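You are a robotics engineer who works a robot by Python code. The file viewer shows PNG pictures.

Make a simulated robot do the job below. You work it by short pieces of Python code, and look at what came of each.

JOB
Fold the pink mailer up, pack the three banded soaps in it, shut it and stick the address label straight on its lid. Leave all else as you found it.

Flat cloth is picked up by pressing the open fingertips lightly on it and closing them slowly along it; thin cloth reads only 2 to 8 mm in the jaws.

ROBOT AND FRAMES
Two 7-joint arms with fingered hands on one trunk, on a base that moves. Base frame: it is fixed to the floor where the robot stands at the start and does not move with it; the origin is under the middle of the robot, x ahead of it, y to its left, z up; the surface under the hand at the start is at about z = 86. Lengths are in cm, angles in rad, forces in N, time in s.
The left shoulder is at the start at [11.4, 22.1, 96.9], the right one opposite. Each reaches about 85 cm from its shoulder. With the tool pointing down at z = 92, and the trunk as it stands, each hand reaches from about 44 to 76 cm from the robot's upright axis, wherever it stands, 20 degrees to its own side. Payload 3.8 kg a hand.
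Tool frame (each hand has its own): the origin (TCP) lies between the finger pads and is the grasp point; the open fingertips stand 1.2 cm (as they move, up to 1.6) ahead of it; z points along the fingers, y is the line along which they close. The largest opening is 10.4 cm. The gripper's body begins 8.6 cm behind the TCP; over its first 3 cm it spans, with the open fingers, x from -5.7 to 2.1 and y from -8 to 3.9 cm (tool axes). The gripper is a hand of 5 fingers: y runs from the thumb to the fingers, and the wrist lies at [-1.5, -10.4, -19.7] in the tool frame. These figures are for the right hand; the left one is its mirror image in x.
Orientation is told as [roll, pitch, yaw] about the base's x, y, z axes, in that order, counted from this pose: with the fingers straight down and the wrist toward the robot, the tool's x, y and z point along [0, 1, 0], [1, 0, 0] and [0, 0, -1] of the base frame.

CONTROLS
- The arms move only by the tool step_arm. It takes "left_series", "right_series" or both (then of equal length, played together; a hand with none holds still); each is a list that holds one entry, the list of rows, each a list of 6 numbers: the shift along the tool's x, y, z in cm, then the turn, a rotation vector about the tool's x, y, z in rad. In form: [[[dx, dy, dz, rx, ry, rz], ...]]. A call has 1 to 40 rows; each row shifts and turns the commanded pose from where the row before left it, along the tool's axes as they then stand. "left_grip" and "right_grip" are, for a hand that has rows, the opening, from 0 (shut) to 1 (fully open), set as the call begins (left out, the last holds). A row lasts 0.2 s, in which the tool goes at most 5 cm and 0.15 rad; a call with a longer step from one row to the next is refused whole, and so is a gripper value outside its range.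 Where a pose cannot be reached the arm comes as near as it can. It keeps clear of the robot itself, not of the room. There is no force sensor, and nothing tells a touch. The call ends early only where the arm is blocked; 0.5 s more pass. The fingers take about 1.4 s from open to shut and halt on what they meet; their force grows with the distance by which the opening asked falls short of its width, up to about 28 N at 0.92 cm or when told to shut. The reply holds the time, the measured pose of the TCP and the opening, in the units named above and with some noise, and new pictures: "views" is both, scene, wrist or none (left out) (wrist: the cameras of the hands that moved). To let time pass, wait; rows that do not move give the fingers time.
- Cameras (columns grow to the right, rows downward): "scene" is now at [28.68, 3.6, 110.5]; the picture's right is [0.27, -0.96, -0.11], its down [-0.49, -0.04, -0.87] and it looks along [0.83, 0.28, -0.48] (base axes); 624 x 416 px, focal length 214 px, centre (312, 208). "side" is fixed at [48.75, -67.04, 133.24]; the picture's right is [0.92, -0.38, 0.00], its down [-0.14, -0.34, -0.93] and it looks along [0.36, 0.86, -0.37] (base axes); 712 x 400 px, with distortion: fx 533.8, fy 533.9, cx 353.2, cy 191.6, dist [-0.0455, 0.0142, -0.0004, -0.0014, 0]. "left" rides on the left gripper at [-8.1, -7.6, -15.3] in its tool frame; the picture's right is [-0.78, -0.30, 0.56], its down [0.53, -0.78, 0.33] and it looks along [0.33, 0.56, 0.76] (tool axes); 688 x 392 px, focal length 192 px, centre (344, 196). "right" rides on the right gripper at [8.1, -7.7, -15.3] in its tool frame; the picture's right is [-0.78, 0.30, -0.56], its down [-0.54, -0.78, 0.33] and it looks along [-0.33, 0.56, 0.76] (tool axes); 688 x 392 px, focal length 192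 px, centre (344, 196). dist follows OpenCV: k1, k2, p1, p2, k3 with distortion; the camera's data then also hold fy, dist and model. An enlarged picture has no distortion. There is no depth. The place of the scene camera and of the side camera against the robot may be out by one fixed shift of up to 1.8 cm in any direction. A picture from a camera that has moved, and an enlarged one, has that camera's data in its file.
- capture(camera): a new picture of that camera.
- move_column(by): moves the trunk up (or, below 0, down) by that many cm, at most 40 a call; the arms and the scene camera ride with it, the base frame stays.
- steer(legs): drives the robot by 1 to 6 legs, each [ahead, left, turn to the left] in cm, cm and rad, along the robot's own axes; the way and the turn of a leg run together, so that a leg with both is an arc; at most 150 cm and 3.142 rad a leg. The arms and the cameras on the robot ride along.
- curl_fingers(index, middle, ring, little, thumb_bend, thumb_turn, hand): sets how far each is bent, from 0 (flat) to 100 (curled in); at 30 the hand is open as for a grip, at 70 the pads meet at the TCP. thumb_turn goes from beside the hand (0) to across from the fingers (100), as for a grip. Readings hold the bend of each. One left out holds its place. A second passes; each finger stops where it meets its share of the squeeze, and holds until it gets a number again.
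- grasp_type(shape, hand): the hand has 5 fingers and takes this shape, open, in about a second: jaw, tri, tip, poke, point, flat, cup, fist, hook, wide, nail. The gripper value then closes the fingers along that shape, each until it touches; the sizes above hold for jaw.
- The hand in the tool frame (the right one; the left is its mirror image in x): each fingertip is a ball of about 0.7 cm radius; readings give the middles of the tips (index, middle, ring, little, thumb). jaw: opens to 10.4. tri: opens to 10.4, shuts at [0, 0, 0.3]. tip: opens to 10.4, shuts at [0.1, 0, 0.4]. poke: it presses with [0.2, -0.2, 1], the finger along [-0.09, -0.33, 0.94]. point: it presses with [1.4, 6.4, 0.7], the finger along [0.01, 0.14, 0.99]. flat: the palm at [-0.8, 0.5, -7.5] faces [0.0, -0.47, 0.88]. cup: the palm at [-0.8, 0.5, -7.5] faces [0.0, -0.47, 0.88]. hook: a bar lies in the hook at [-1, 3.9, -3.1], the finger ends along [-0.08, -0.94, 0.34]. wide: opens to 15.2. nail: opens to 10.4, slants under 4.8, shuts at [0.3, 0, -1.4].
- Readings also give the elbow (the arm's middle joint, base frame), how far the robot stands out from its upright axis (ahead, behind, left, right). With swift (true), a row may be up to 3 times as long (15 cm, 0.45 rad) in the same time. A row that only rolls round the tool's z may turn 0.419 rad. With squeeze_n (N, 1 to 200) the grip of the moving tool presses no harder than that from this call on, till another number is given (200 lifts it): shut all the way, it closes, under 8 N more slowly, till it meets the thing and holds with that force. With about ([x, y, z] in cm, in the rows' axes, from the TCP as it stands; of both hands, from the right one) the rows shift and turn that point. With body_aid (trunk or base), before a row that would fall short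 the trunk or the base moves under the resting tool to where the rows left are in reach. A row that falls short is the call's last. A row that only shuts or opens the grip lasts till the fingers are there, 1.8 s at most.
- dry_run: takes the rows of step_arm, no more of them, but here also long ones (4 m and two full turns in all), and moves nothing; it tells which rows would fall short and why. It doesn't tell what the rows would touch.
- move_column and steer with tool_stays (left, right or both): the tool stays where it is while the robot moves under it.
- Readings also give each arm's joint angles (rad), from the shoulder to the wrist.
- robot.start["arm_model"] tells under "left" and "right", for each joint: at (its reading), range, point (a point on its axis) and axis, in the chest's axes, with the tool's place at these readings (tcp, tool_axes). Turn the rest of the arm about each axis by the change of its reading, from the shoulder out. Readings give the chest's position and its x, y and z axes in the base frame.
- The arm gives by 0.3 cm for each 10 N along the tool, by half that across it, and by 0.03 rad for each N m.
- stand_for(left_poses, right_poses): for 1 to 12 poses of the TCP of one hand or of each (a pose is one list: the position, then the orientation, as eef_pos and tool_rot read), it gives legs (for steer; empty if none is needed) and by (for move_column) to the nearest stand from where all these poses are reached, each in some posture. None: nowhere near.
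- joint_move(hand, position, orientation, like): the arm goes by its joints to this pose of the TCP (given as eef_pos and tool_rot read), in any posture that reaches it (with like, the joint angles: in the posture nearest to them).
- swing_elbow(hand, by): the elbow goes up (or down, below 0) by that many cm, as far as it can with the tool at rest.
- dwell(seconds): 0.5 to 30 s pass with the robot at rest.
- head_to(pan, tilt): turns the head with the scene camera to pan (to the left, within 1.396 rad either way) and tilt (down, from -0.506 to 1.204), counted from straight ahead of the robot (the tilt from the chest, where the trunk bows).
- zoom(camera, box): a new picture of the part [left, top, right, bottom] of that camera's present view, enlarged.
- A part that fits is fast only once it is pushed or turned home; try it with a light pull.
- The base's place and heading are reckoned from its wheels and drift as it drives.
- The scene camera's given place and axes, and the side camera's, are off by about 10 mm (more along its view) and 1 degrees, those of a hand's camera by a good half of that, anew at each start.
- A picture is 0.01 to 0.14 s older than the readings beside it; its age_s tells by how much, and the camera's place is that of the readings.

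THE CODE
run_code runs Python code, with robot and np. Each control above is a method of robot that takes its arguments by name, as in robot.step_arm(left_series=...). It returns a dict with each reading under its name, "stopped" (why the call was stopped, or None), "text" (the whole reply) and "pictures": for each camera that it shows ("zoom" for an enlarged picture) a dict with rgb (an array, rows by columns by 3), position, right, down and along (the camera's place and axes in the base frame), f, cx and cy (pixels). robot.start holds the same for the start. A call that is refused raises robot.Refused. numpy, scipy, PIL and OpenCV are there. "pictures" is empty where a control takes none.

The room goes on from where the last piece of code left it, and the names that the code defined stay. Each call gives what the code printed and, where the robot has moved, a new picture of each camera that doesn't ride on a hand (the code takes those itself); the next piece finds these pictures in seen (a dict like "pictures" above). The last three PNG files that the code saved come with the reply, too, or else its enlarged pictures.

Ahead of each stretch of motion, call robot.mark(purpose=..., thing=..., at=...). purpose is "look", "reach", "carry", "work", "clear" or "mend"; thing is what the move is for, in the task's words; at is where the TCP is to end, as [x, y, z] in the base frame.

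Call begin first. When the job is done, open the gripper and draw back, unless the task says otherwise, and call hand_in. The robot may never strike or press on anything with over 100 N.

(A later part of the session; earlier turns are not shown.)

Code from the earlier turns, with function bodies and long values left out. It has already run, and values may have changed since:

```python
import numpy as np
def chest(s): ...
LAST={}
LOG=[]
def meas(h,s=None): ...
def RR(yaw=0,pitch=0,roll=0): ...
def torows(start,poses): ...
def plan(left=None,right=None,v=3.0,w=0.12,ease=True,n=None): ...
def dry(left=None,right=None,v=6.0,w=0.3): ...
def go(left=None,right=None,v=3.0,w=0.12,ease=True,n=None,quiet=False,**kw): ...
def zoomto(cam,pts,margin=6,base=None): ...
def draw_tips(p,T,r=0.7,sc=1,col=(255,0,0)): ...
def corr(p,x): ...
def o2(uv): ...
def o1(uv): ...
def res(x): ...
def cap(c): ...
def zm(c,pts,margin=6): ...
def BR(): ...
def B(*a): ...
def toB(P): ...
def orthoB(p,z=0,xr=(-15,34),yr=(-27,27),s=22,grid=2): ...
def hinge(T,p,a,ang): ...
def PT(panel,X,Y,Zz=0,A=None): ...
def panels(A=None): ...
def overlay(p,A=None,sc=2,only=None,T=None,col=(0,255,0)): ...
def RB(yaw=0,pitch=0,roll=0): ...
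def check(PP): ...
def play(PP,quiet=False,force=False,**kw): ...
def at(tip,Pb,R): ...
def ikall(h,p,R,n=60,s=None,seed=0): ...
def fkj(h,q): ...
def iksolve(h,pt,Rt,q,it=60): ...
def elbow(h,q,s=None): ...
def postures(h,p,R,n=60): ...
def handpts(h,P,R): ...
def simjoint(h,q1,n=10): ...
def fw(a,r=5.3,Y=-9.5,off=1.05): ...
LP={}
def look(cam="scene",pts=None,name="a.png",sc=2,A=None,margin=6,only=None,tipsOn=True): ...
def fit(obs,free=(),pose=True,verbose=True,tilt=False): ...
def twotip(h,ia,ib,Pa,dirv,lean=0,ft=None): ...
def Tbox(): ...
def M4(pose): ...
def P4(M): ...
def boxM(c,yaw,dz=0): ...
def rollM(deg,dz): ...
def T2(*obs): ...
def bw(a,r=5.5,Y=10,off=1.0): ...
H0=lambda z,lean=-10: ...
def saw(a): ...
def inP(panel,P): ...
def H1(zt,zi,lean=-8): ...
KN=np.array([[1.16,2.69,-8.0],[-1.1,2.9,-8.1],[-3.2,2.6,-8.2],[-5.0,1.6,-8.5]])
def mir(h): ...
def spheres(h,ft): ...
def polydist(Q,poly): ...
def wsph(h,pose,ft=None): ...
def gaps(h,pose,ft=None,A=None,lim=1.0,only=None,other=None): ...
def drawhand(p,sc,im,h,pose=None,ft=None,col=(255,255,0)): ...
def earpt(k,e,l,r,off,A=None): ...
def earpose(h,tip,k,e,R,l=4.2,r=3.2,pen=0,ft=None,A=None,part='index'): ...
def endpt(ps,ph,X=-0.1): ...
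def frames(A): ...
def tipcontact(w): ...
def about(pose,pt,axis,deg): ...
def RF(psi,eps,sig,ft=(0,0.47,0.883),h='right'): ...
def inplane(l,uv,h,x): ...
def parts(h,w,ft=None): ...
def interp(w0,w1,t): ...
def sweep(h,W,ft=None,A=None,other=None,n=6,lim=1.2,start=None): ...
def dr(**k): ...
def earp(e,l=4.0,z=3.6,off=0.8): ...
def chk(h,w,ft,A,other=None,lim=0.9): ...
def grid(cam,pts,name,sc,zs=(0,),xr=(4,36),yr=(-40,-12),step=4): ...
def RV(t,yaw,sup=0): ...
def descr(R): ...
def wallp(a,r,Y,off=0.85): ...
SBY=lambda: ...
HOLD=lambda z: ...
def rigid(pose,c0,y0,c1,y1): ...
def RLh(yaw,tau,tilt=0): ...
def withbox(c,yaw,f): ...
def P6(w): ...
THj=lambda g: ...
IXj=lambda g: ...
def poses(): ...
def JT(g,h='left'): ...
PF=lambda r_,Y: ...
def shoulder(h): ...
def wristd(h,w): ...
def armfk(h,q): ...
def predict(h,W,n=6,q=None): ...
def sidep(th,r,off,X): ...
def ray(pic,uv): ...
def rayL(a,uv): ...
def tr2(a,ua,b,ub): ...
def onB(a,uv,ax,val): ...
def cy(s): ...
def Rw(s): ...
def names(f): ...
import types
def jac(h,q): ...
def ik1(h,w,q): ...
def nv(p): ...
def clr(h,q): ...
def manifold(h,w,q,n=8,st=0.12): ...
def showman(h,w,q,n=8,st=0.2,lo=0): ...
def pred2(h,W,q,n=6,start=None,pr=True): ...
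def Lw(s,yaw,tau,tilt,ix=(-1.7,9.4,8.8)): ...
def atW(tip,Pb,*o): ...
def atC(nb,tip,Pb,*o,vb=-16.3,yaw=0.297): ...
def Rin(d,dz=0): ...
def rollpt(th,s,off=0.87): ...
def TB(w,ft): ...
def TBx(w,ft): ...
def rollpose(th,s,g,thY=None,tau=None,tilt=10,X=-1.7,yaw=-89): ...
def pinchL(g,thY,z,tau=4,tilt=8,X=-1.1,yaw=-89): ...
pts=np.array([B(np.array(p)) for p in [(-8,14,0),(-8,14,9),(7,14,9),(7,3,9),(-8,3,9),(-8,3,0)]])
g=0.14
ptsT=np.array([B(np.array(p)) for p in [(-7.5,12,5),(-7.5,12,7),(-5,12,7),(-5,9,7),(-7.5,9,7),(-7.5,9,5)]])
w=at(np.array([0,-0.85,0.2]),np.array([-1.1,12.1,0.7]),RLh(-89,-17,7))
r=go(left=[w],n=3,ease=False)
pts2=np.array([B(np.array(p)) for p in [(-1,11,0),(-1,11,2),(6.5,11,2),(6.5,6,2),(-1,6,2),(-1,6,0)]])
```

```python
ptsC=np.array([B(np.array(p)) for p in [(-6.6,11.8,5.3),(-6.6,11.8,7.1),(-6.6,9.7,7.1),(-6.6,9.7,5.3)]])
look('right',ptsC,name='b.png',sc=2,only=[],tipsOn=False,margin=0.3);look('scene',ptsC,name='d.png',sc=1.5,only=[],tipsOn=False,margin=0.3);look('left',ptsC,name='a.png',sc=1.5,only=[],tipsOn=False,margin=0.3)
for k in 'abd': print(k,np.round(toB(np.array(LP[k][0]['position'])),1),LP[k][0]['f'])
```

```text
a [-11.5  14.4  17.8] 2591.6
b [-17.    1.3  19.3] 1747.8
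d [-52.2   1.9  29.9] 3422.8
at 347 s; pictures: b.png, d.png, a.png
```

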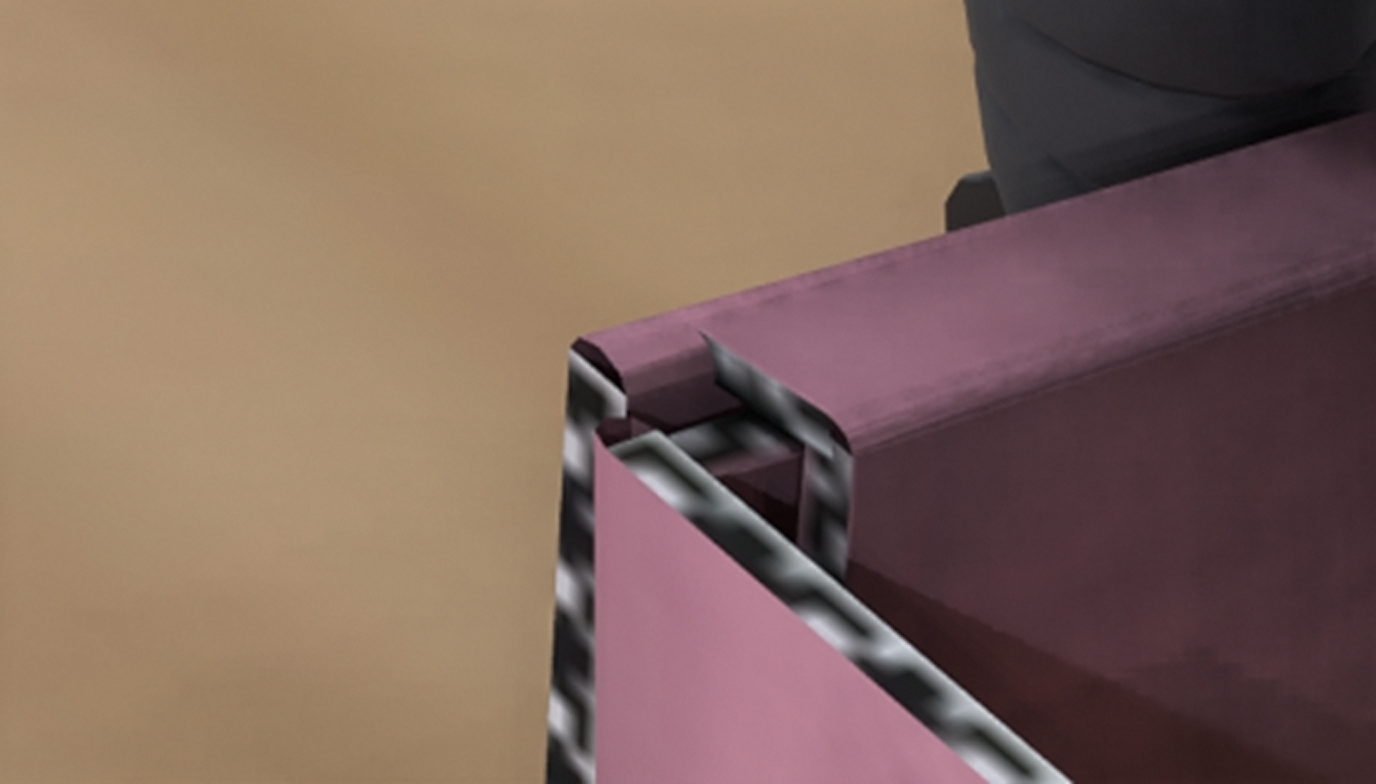

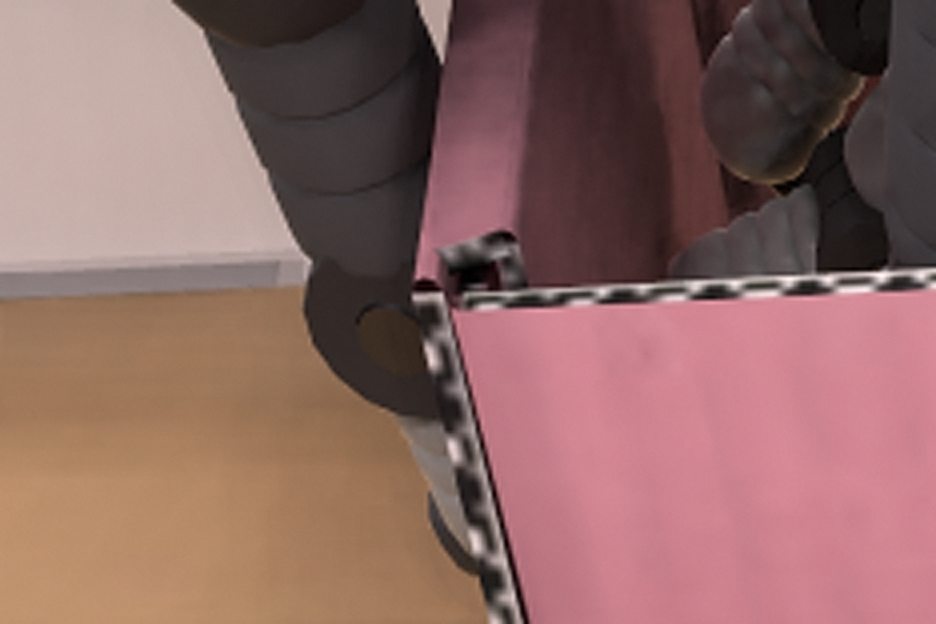

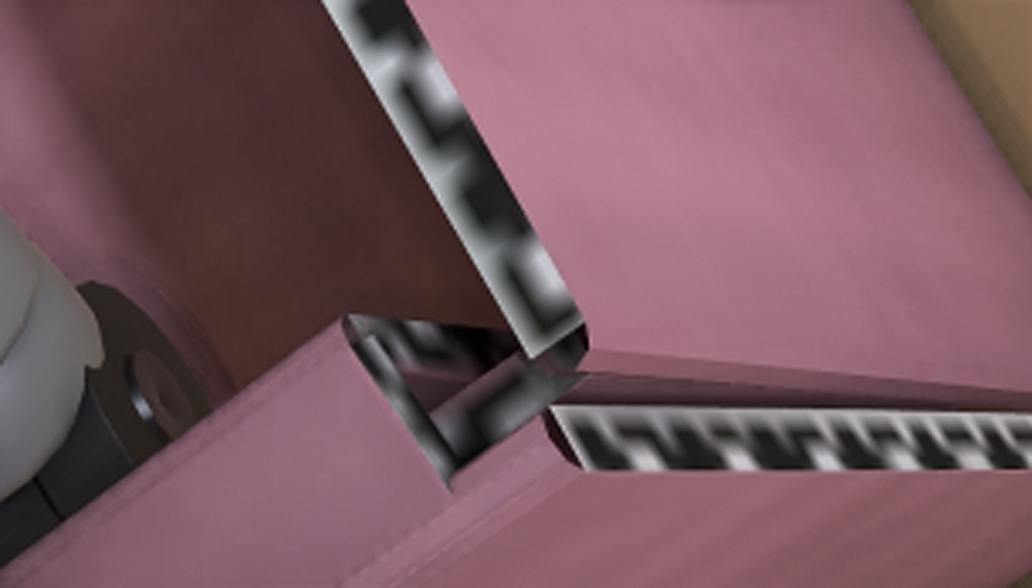

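```python
def stripang():
    look('scene',ptsC,name='d.png',sc=1.5,only=[],tipsOn=False,margin=0.3);look('right',ptsC,name='b.png',sc=1.5,only=[],tipsOn=False,margin=0.3)
print(onB('b',(703,333),0,-6.35),onB('b',(825,407),0,-6.35))
w=at(np.array([0,-0.85,0.2]),np.array([-1.1,12.05,1.05]),RLh(-89,-14,7))
r=go(left=[w,w],n=4,ease=False,squeeze_n=13,left_grip=0)
print(np.round(TBx(meas('left'),LAST['left_fingertips']),2).tolist(),LAST['left_finger_gap'],len(LAST['text'].split('\n')))
stripang()
```

```text
[-6.35 10.88  6.39] [-6.35 10.33  6.55]
t 348.5 stopped: None
left [95.92, 24.79, 87.97] [0.125, 0.241, -1.233] err [-0.12 -0.16  0.5 ] gap 1.43 bend [69.0, 67.0, 67.0, 67.0, 67.0, 100.0] elbow [60.47, 30.72, 105.1] q [1.58, 0.17, -0.9, 0.63, 1.26, -1.49, -1.16]
right [95.71, 7.98, 90.87] [0.007, -0.11, 0.477] err [-0.07 -0.2  -0.05] gap 0.0 bend [71.0, 71.0, 72.0, 72.0, 69.0, 100.0] elbow [70.91, -28.82, 110.38] q [1.84, 0.58, -1.63, 1.57, 1.05, -1.0, 0.91]
[[-1.8, 9.93, 0.95], [-0.08, 9.87, 1.27], [1.6, 9.92, 1.63], [2.93, 9.44, 2.85], [-1.24, 11.85, 1.65]] 1.43 24
at 348 s; pictures: scene, side, d.png, b.png
```

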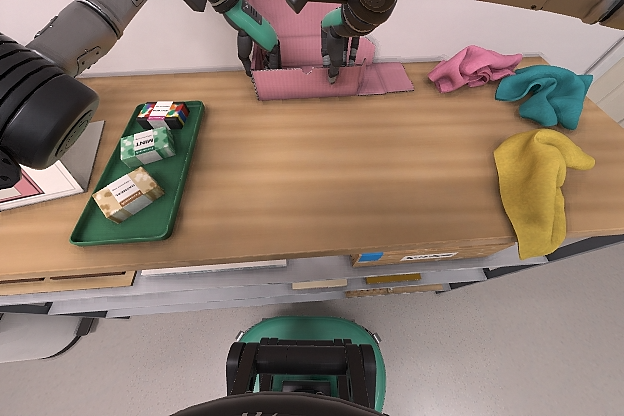

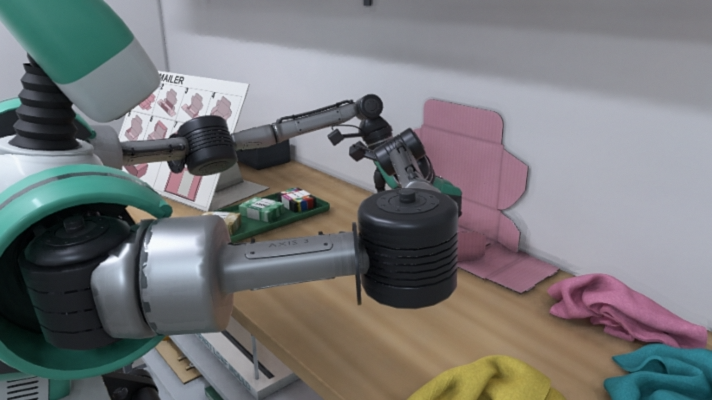

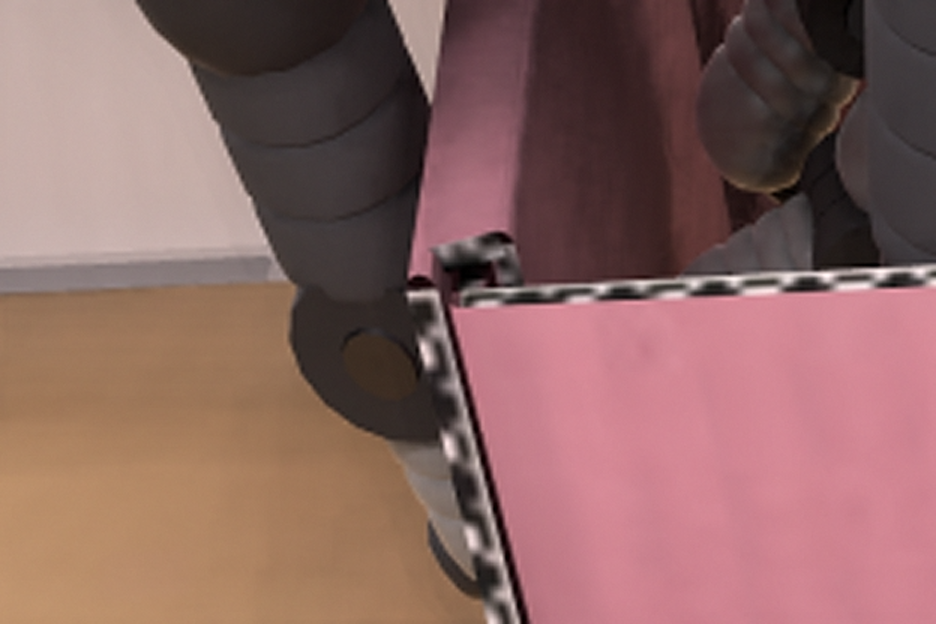

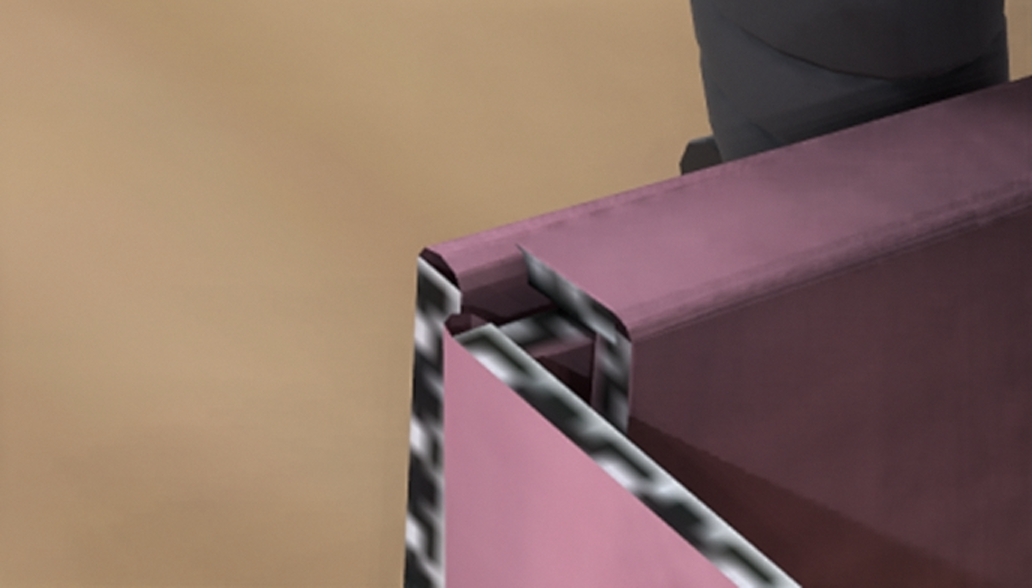

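```python
g=0.24
w=at(np.array([0,0,0.3]),np.array([-1.15,10.75,2.2]),RLh(-89,-10,7))
r=go(left=[w],n=3,ease=False,squeeze_n=200,left_grip=g)
print(np.round(TBx(meas('left'),LAST['left_fingertips']),2).tolist(),LAST['left_finger_gap'],len(LAST['text'].split('\n')))
stripang();look('right',pts2,name='c.png',sc=1.5,only=[],tipsOn=False,margin=1)
```

```text
t 349.6 stopped: None
left [95.83, 24.56, 88.89] [0.119, 0.173, -1.236] err [-0.25  0.1  -0.03] gap 2.31 bend [66.0, 64.0, 62.0, 63.0, 62.0, 100.0] elbow [60.21, 31.68, 104.83] q [1.57, 0.2, -0.86, 0.67, 1.29, -1.49, -1.16]
right [95.91, 8.11, 90.88] [0.009, -0.108, 0.477] err [ 0.13 -0.07 -0.04] gap 0.0 bend [71.0, 71.0, 72.0, 72.0, 69.0, 100.0] elbow [70.91, -28.82, 110.38] q [1.84, 0.58, -1.63, 1.57, 1.05, -1.0, 0.91]
[[-1.97, 9.43, 1.89], [-0.29, 9.27, 2.04], [1.48, 9.15, 2.49], [2.88, 8.82, 3.88], [-1.46, 12.26, 2.54]] 2.31 24
at 350 s; pictures: scene, side, d.png, b.png, c.png
```

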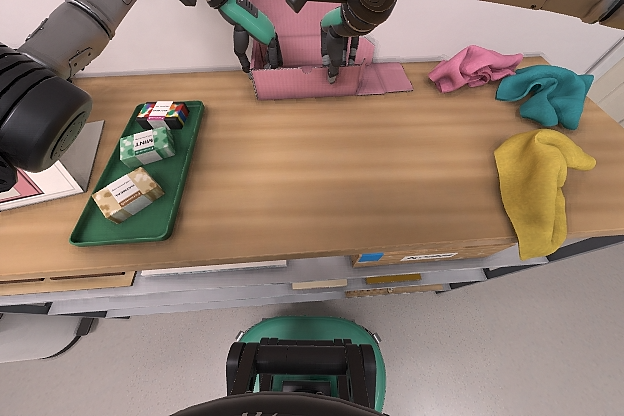

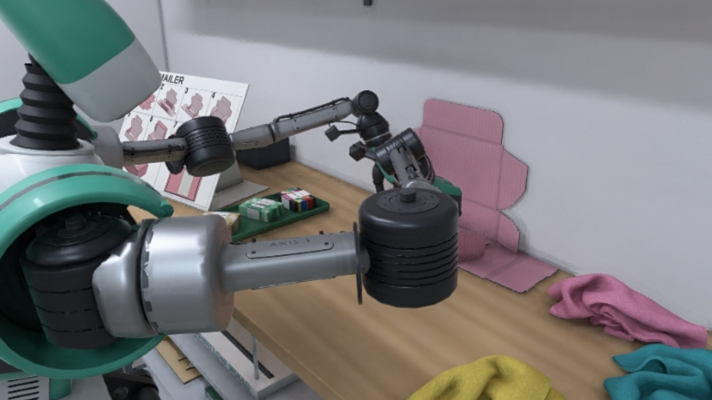

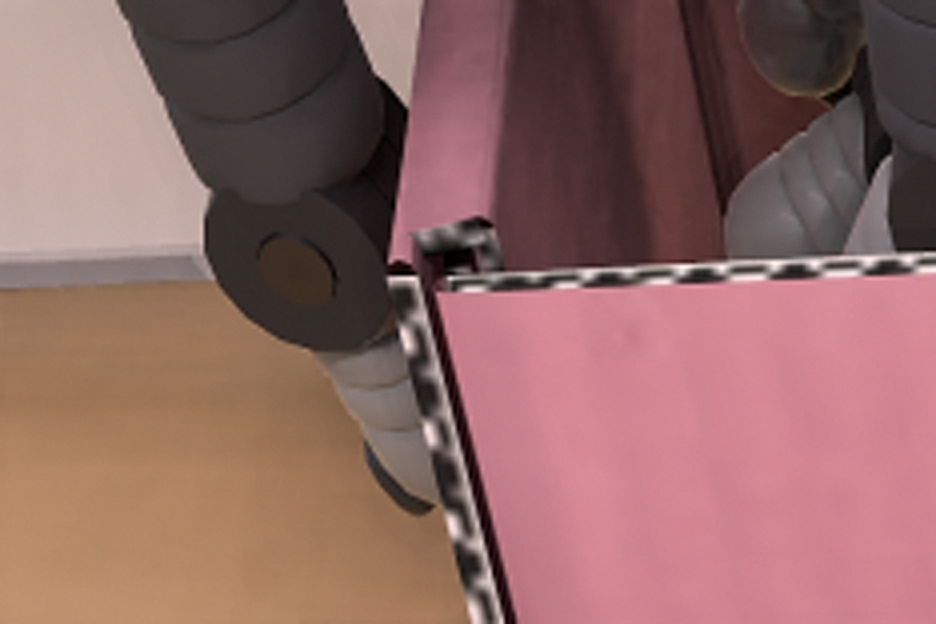

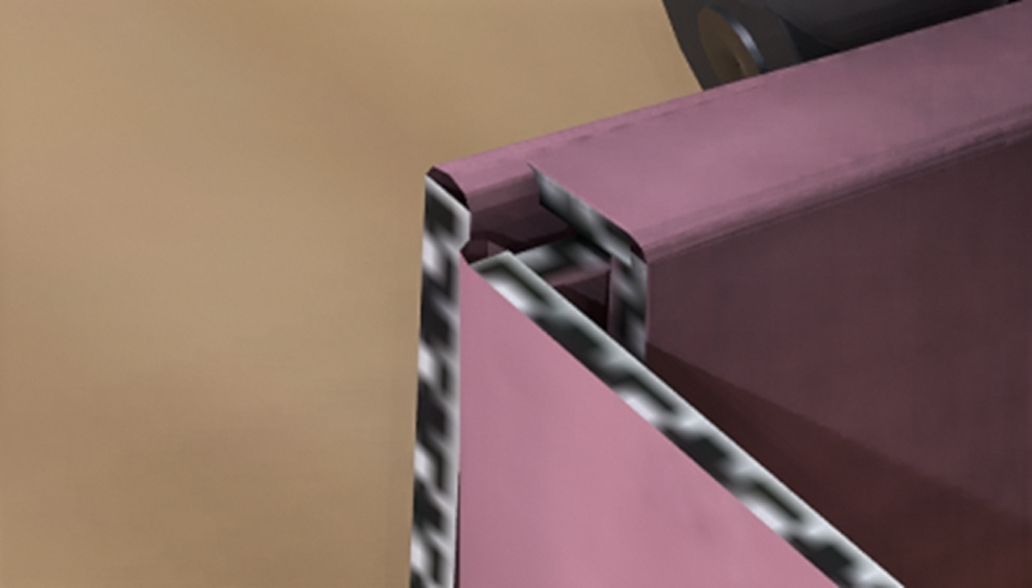

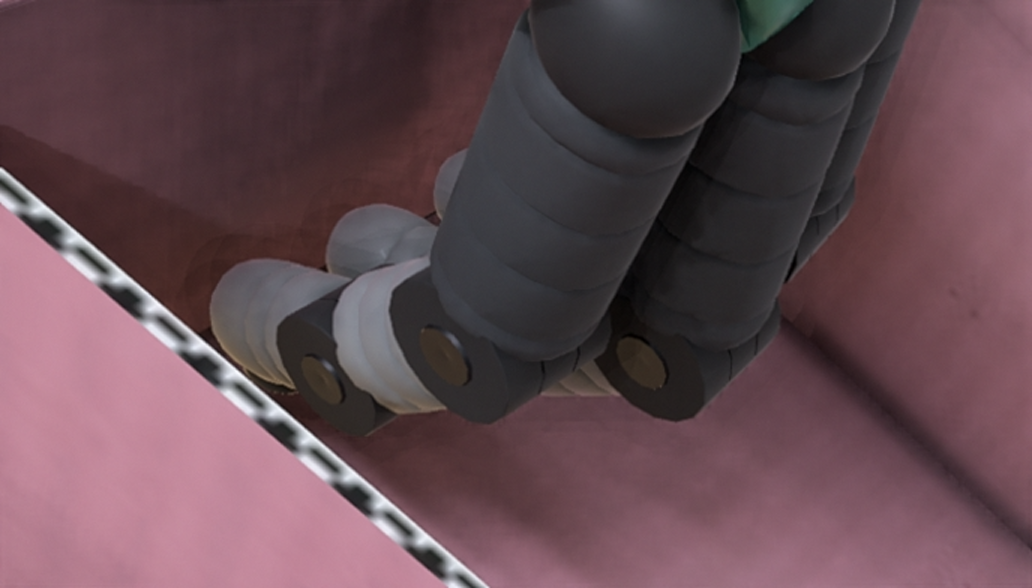

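```python
th=np.array(LAST['left_fingertips'][4]);print(th)
def thp(Y,z,X=-0.8,tau=-6): return at(th,np.array([X,Y,z]),RLh(-89,tau,7))
W=[thp(12.4,6.6,-1.2,-8),thp(11.9,7.8),thp(10.75,7.8),thp(10.65,7.0)]
pred2('left',W,np.array(LAST['left_joint angles']))
robot.mark(purpose='work',thing='top of the left wall of the pink mailer, tabs home',at=list(map(float,W[-1][0])))
r=go(left=W,v=1.6,w=0.08)
print(np.round(TBx(meas('left'),LAST['left_fingertips']),2).tolist(),LAST['left_finger_gap'],len(LAST['text'].split('\n')))
look('scene',pts,name='d.png',sc=1.5,only=[],tipsOn=False);look('right',pts,name='b.png',sc=2,only=[],tipsOn=False,margin=2);look('right',pts2,name='c.png',sc=1.5,only=[],tipsOn=False,margin=1)
```

```text
[-0.02 -1.39  0.16]
0 el [ 67.2  12.  106.8] wr [ 97.9   2.4 114. ] [ 1.64  0.19 -0.83  0.63  1.32 -1.54 -1.17] clr [9. 9. 9. 4.] 
1 el [ 67.3  11.2 108. ] wr [ 98.3   2.7 115. ] [ 1.68  0.16 -0.81  0.56  1.34 -1.54 -1.2 ] clr [9.  9.  9.  3.6] 
2 el [ 67.3  10.3 108.3] wr [ 98.3   1.5 115. ] [ 1.69  0.13 -0.82  0.53  1.33 -1.52 -1.2 ] clr [9.  9.  9.  3.6] 
3 el [ 67.3  10.4 107.8] wr [ 98.3   1.4 114.2] [ 1.67  0.14 -0.82  0.54  1.33 -1.51 -1.2 ] clr [9.  9.  9.  3.6] 
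t 351.3 stopped: None
left [96.73, 23.15, 93.62] [0.118, 0.106, -1.242] err [-0.18 -0.05  0.17] gap 2.27 bend [61.0, 60.0, 61.0, 60.0, 62.0, 100.0] elbow [61.18, 30.0, 107.66] q [1.66, 0.14, -0.81, 0.56, 1.31, -1.53, -1.18]
right [95.91, 8.12, 90.88] [0.007, -0.11, 0.477] err [ 0.13 -0.06 -0.04] gap 0.0 bend [71.0, 71.0, 72.0, 72.0, 69.0, 100.0] elbow [70.91, -28.82, 110.38] q [1.84, 0.58, -1.63, 1.56, 1.05, -1.0, 0.91]
[[-1.41, 7.46, 6.48], [0.24, 7.43, 6.73], [1.9, 7.33, 7.33], [3.21, 6.97, 8.6], [-0.95, 11.26, 7.1]] 2.27 24
at 351 s; pictures: scene, side, d.png, b.png, c.png
```

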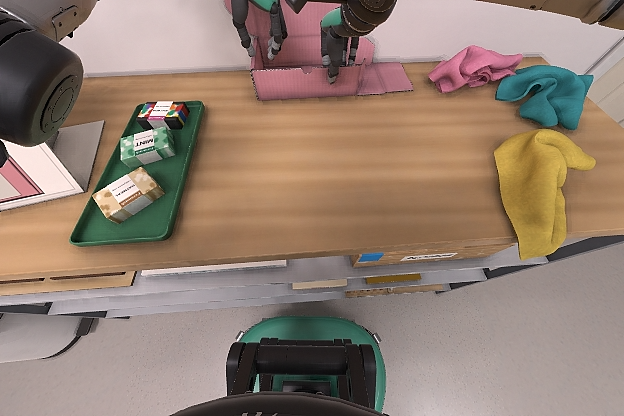

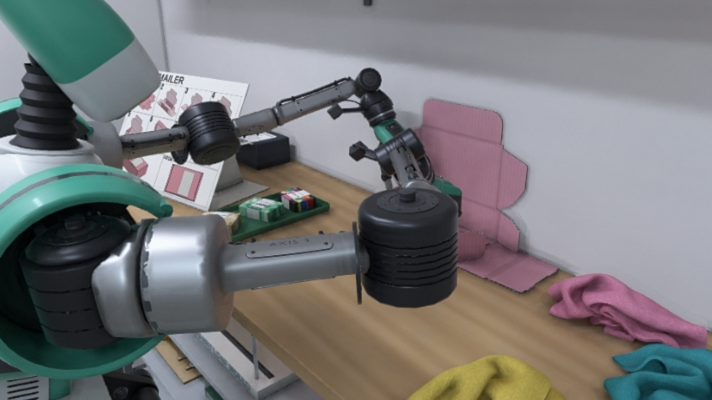

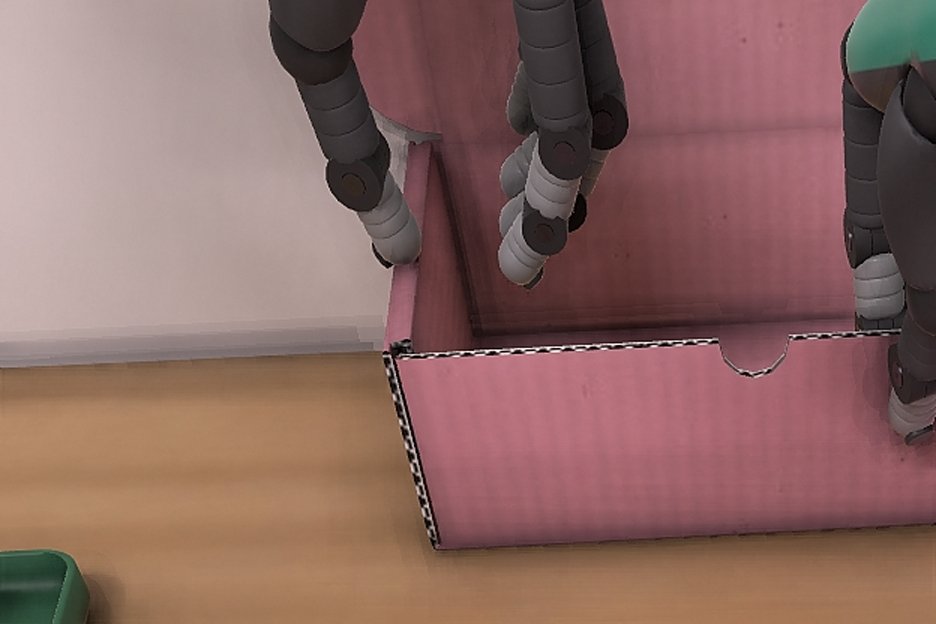

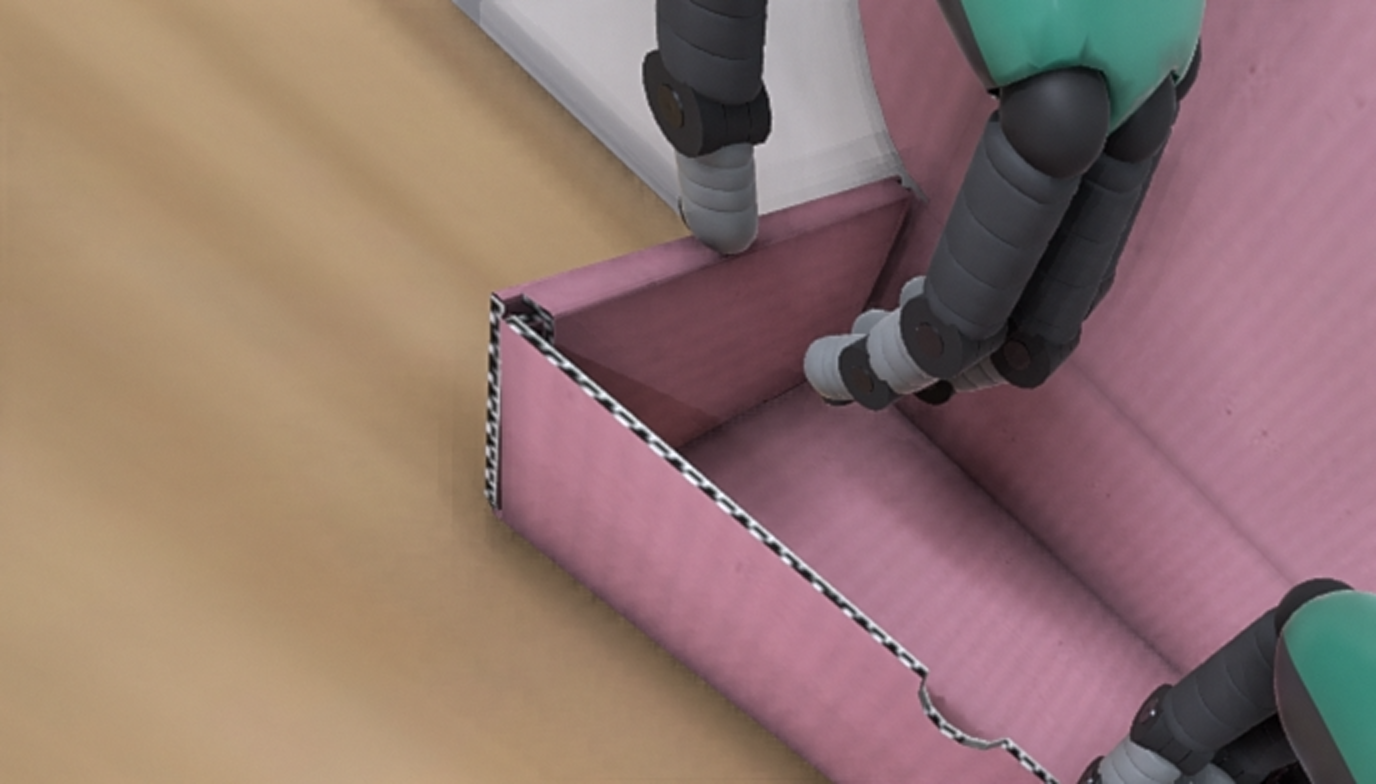

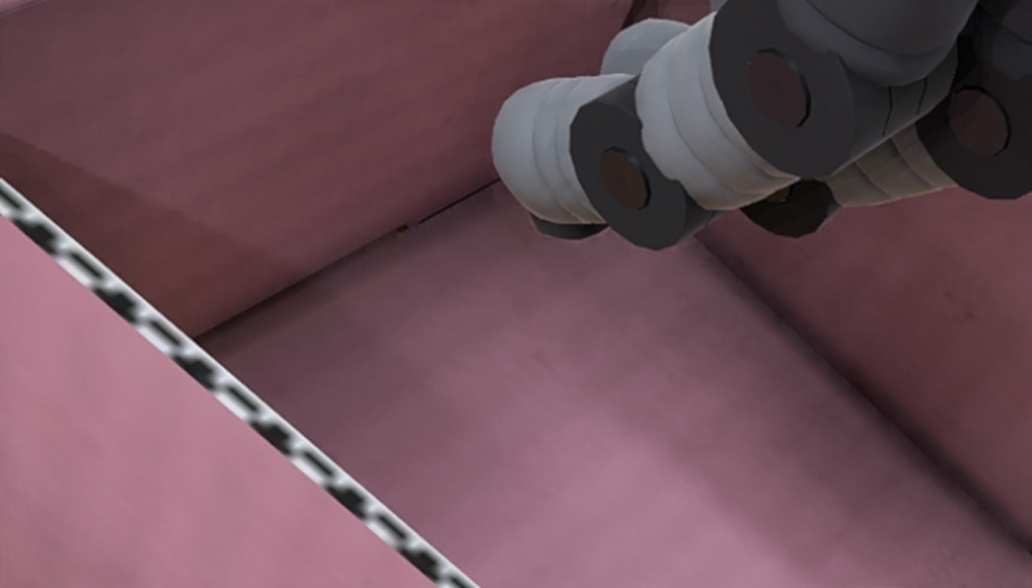

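```python
th=np.array(LAST['left_fingertips'][4]);print(th)
W=[thp(11.1,7.5),thp(10.7,7.5),thp(10.65,6.15)]
r=go(left=W,v=0.6,w=0.08)
print(np.round(TBx(meas('left'),LAST['left_fingertips']),2).tolist(),LAST['left_finger_gap'],len(LAST['text'].split('\n')))
look('scene',ptsC,name='d.png',sc=1.5,only=[],tipsOn=False,margin=0.3);look('right',pts,name='b.png',sc=2,only=[],tipsOn=False,margin=2);look('right',pts2,name='c.png',sc=1.5,only=[],tipsOn=False,margin=1)
```

```text
[ 0.03 -1.98  0.31]
t 353.0 stopped: None
left [96.78, 22.49, 93.59] [0.123, 0.118, -1.245] err [-0.26 -0.12  0.91] gap 2.59 bend [61.0, 60.0, 61.0, 60.0, 59.0, 100.0] elbow [61.29, 29.84, 107.53] q [1.66, 0.13, -0.81, 0.56, 1.3, -1.52, -1.18]
right [95.79, 7.99, 90.94] [0.007, -0.11, 0.477] err [ 0.01 -0.19  0.02] gap 0.0 bend [71.0, 71.0, 72.0, 72.0, 70.0, 100.0] elbow [71.18, -28.63, 110.07] q [1.83, 0.58, -1.64, 1.56, 1.05, -1.0, 0.91]
[[-1.55, 6.83, 6.43], [0.09, 6.78, 6.68], [1.75, 6.67, 7.29], [3.05, 6.29, 8.56], [-0.9, 10.97, 7.18]] 2.59 24
at 353 s; pictures: scene, side, d.png, b.png, c.png
```

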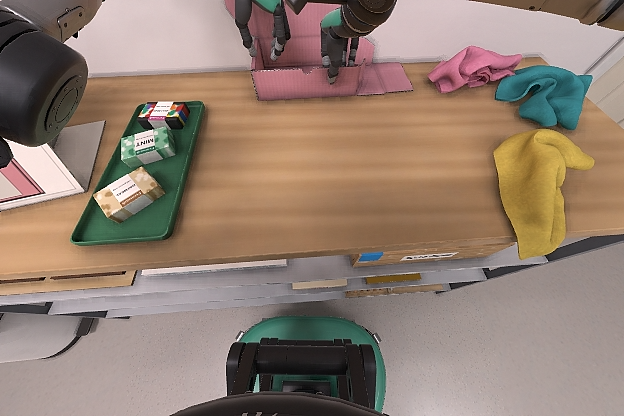

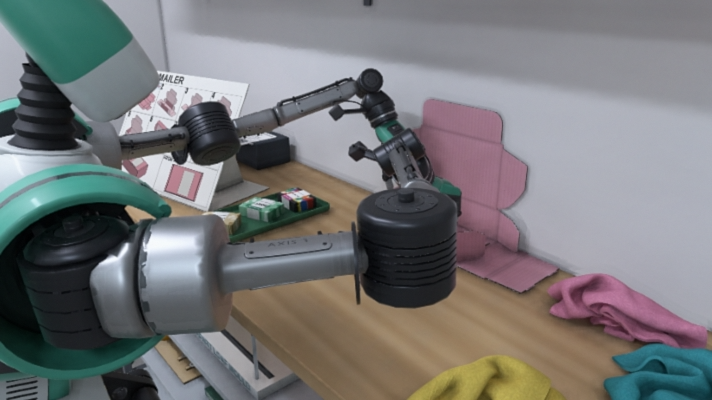

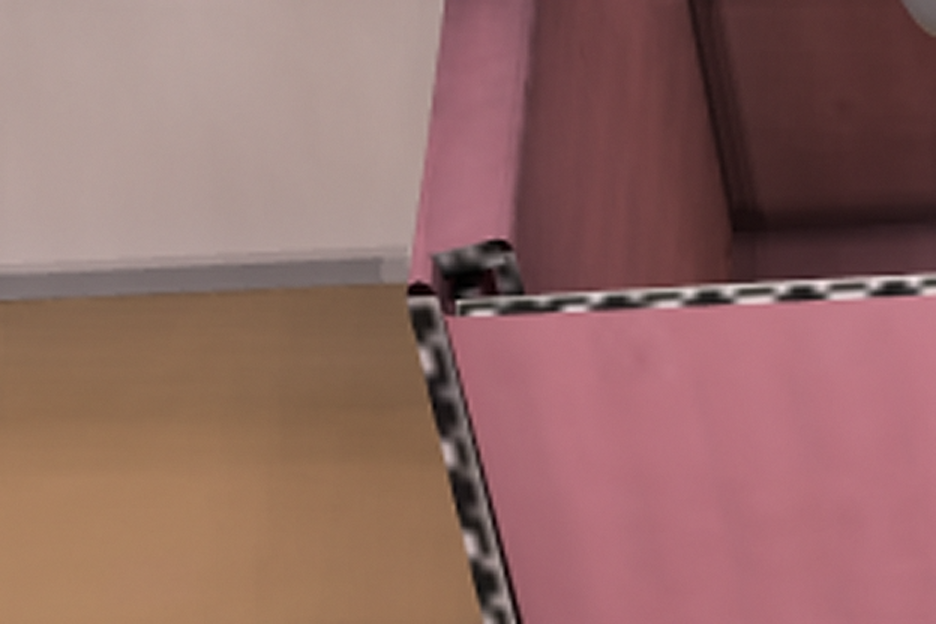

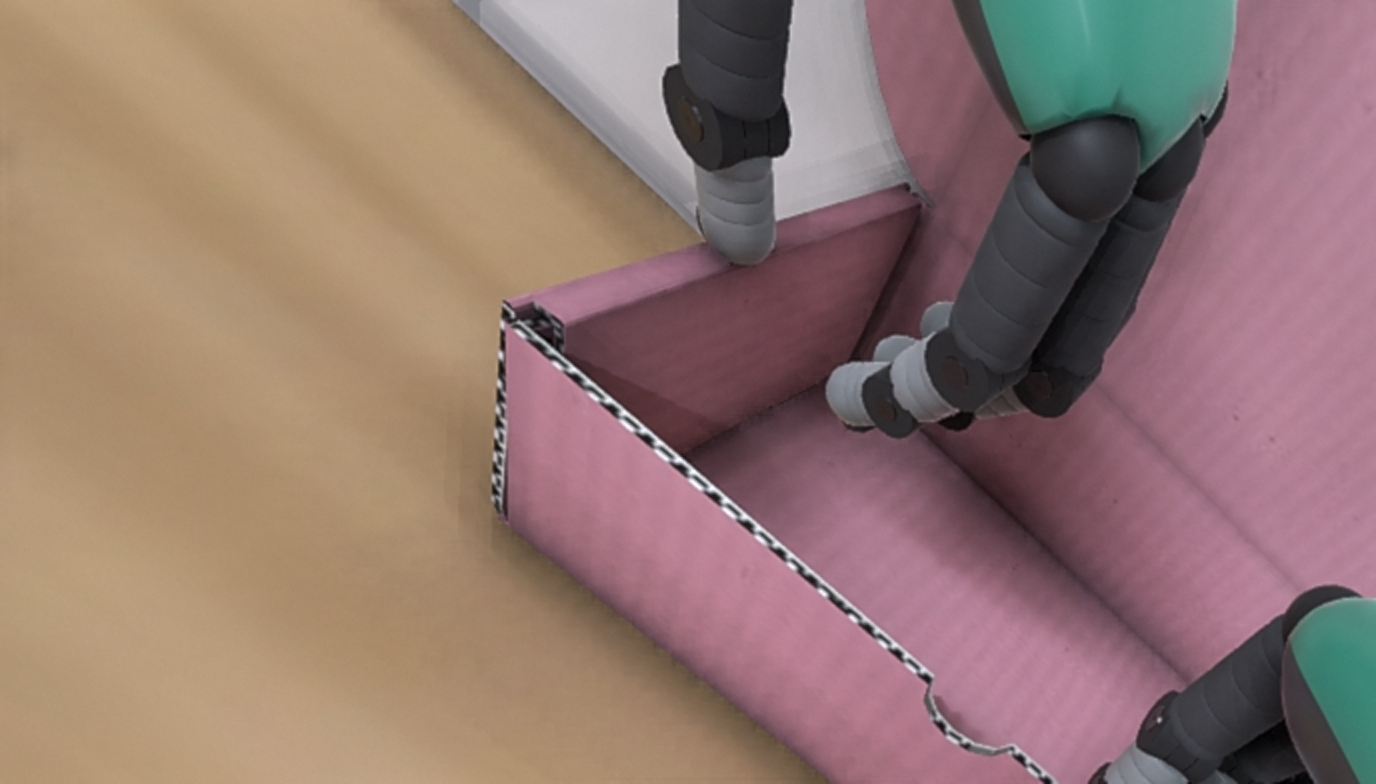

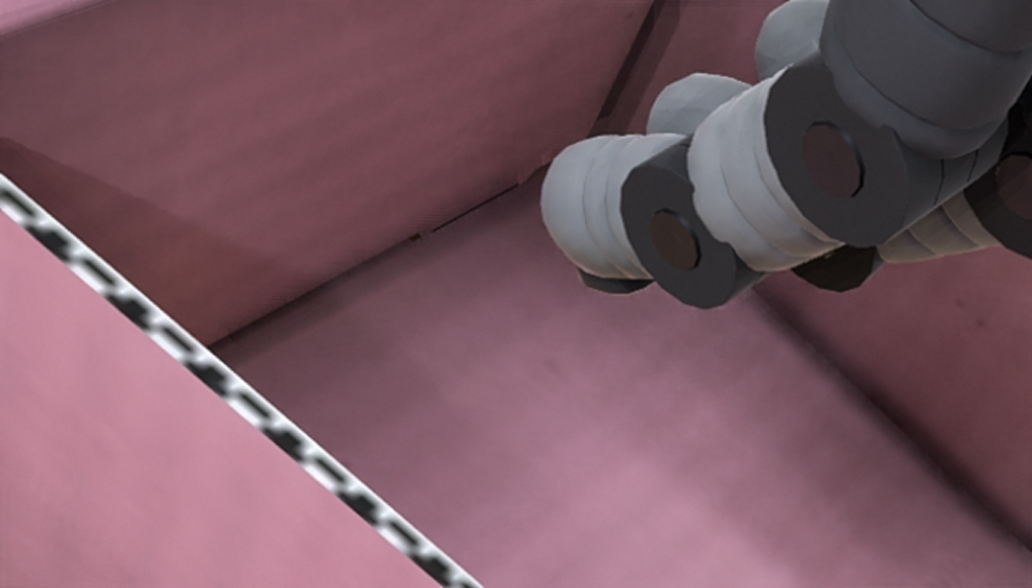

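```python
W=[thp(10.6,7.25),thp(10.3,7.25),thp(10.3,5.7)]
r=go(left=W,v=0.7,w=0.08)
print(np.round(TBx(meas('left'),LAST['left_fingertips']),2).tolist(),LAST['left_finger_gap'],len(LAST['text'].split('\n')))
ptsD=np.array([B(np.array(p)) for p in [(-6.6,12.8,5.3),(-1,12.8,8.1),(-1,9.0,8.1),(-6.6,9.0,5.3)]])
look('scene',ptsD,name='d.png',sc=1.5,only=[],tipsOn=False,margin=0.3);look('right',ptsC,name='b.png',sc=1.5,only=[],tipsOn=False,margin=0.3)
pts3=np.array([B(np.array(p)) for p in [(1.5,11,0),(1.5,11,1),(5.5,11,1),(5.5,9.5,0)]])
look('right',pts3,name='c.png',sc=2,only=[],tipsOn=False,margin=0.5)
```

```text
t 354.7 stopped: None
left [96.85, 22.37, 93.57] [0.13, 0.123, -1.242] err [-0.29  0.1   1.34] gap 2.62 bend [61.0, 60.0, 61.0, 60.0, 58.0, 100.0] elbow [61.43, 29.32, 107.89] q [1.67, 0.11, -0.81, 0.54, 1.29, -1.52, -1.18]
right [95.65, 8.1, 90.9] [0.006, -0.111, 0.477] err [-0.13 -0.08 -0.02] gap 0.0 bend [71.0, 71.0, 72.0, 72.0, 70.0, 100.0] elbow [71.18, -28.63, 110.07] q [1.83, 0.58, -1.64, 1.56, 1.05, -1.0, 0.91]
[[-1.51, 6.7, 6.4], [0.13, 6.65, 6.66], [1.79, 6.54, 7.27], [3.08, 6.16, 8.56], [-1.0, 10.85, 7.16]] 2.62 24
at 355 s; pictures: scene, side, d.png, b.png, c.png
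```

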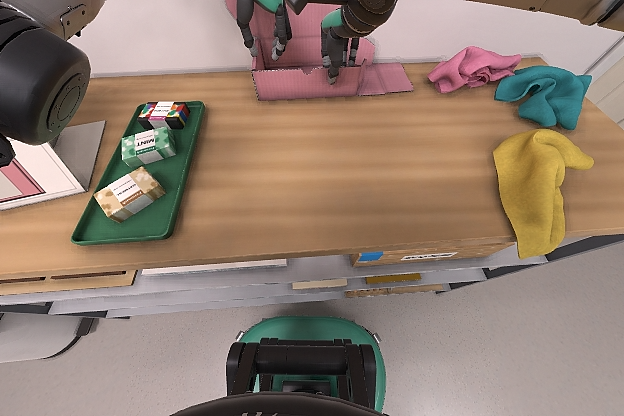

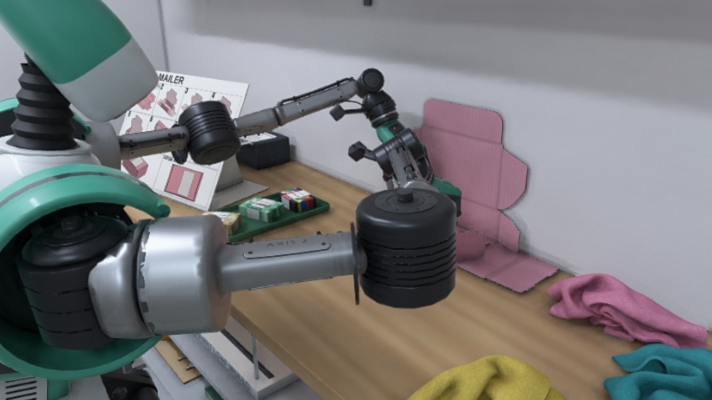

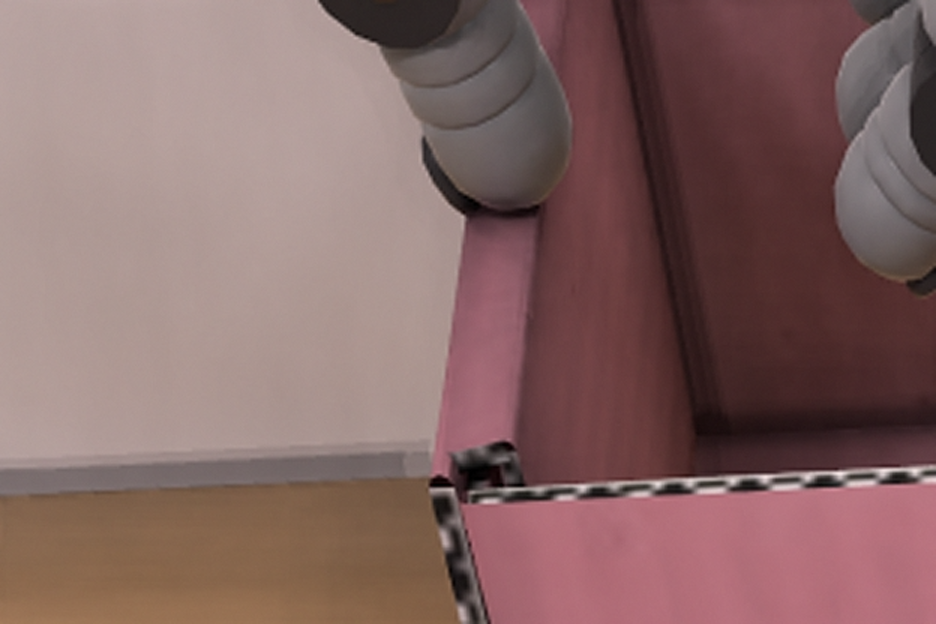

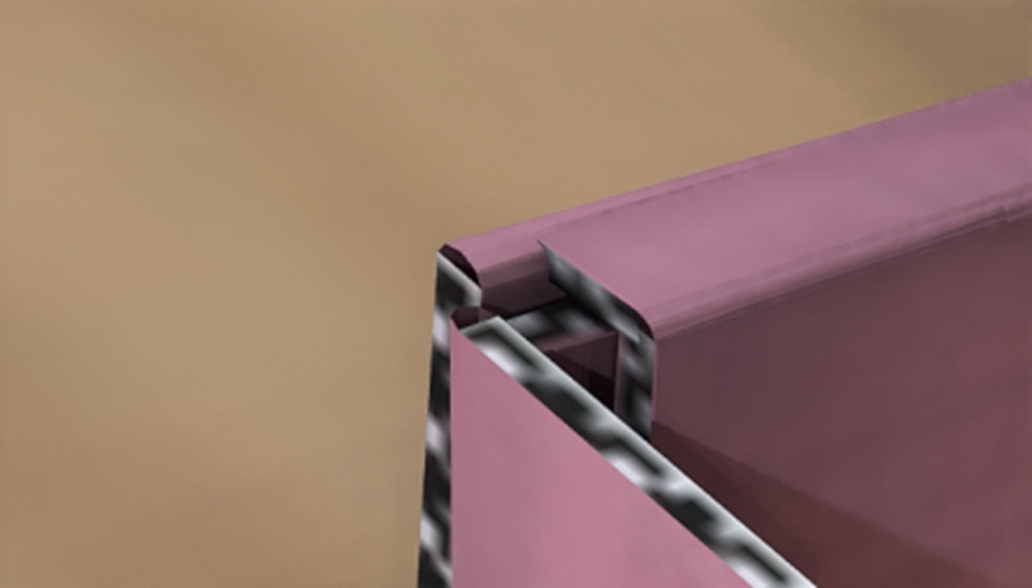

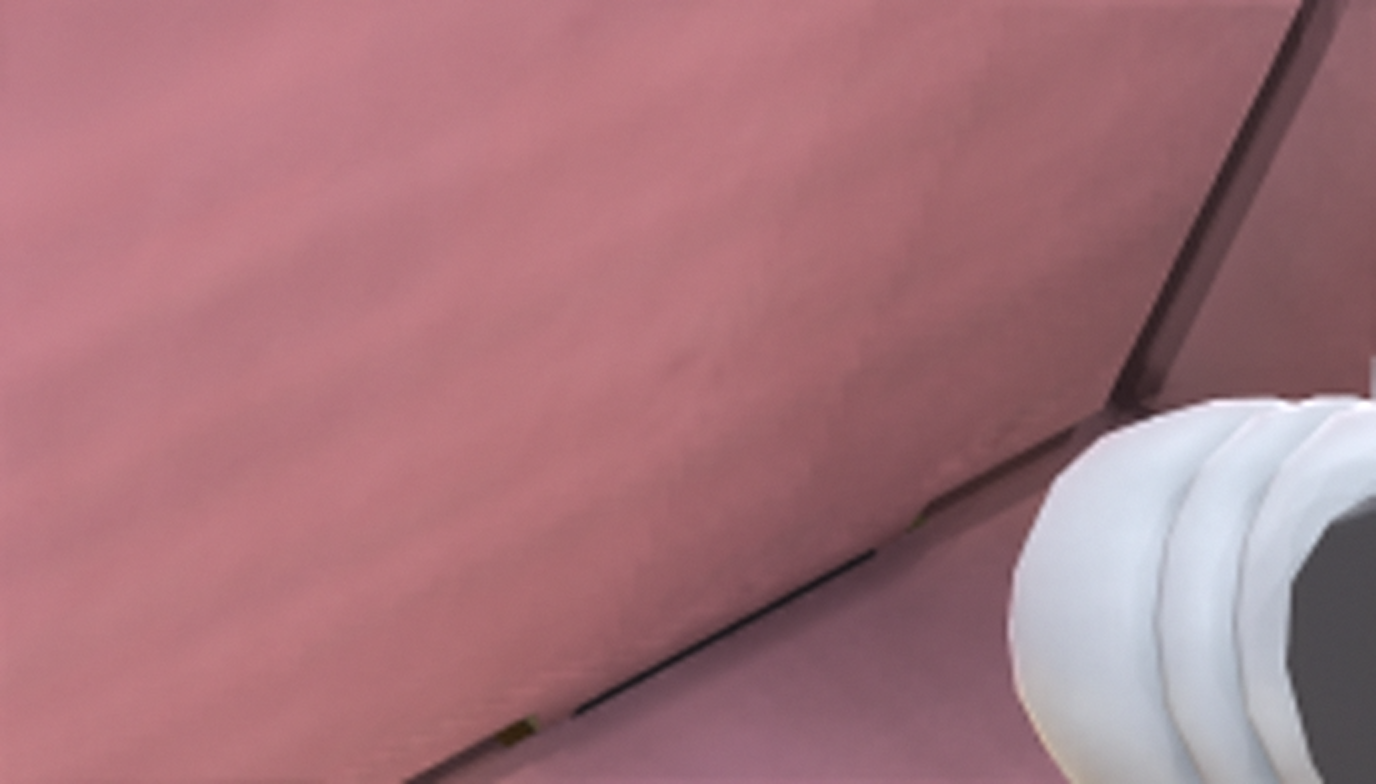

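```python
print(len(LOG),type(LOG[-1]), LOG[-1].keys() if isinstance(LOG[-1],dict) else len(LOG[-1]))
print(type(KN), KN if not callable(KN) else '')
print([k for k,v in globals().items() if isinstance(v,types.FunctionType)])
```

```text
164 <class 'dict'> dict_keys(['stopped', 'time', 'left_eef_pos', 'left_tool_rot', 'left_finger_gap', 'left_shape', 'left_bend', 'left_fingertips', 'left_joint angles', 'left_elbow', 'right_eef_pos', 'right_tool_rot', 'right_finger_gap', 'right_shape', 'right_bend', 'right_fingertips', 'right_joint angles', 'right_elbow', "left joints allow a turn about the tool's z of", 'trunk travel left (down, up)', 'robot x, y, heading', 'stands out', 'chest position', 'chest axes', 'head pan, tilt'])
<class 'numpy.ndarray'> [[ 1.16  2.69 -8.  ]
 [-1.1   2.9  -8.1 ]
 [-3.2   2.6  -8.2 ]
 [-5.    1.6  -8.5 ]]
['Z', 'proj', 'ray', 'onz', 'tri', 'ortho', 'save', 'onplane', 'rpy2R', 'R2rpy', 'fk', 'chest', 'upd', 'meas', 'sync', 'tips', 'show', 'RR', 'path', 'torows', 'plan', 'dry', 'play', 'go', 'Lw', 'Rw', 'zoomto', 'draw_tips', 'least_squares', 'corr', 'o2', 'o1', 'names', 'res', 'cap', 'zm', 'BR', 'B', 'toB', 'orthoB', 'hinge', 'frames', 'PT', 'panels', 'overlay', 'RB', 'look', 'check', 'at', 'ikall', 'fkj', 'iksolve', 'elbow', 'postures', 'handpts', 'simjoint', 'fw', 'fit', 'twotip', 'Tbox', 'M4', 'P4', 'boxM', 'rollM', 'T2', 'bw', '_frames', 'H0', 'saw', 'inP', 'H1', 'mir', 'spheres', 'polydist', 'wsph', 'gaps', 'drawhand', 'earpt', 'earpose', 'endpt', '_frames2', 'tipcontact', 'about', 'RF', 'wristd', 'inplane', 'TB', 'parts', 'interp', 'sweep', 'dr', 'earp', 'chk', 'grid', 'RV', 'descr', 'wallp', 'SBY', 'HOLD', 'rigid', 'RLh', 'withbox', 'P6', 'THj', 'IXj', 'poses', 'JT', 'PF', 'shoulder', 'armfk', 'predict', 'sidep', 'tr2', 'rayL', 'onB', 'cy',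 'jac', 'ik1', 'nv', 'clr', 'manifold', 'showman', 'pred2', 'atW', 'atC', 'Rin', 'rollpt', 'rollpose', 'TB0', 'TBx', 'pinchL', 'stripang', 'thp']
at 355 s; pictures: none, as the robot has not moved
```

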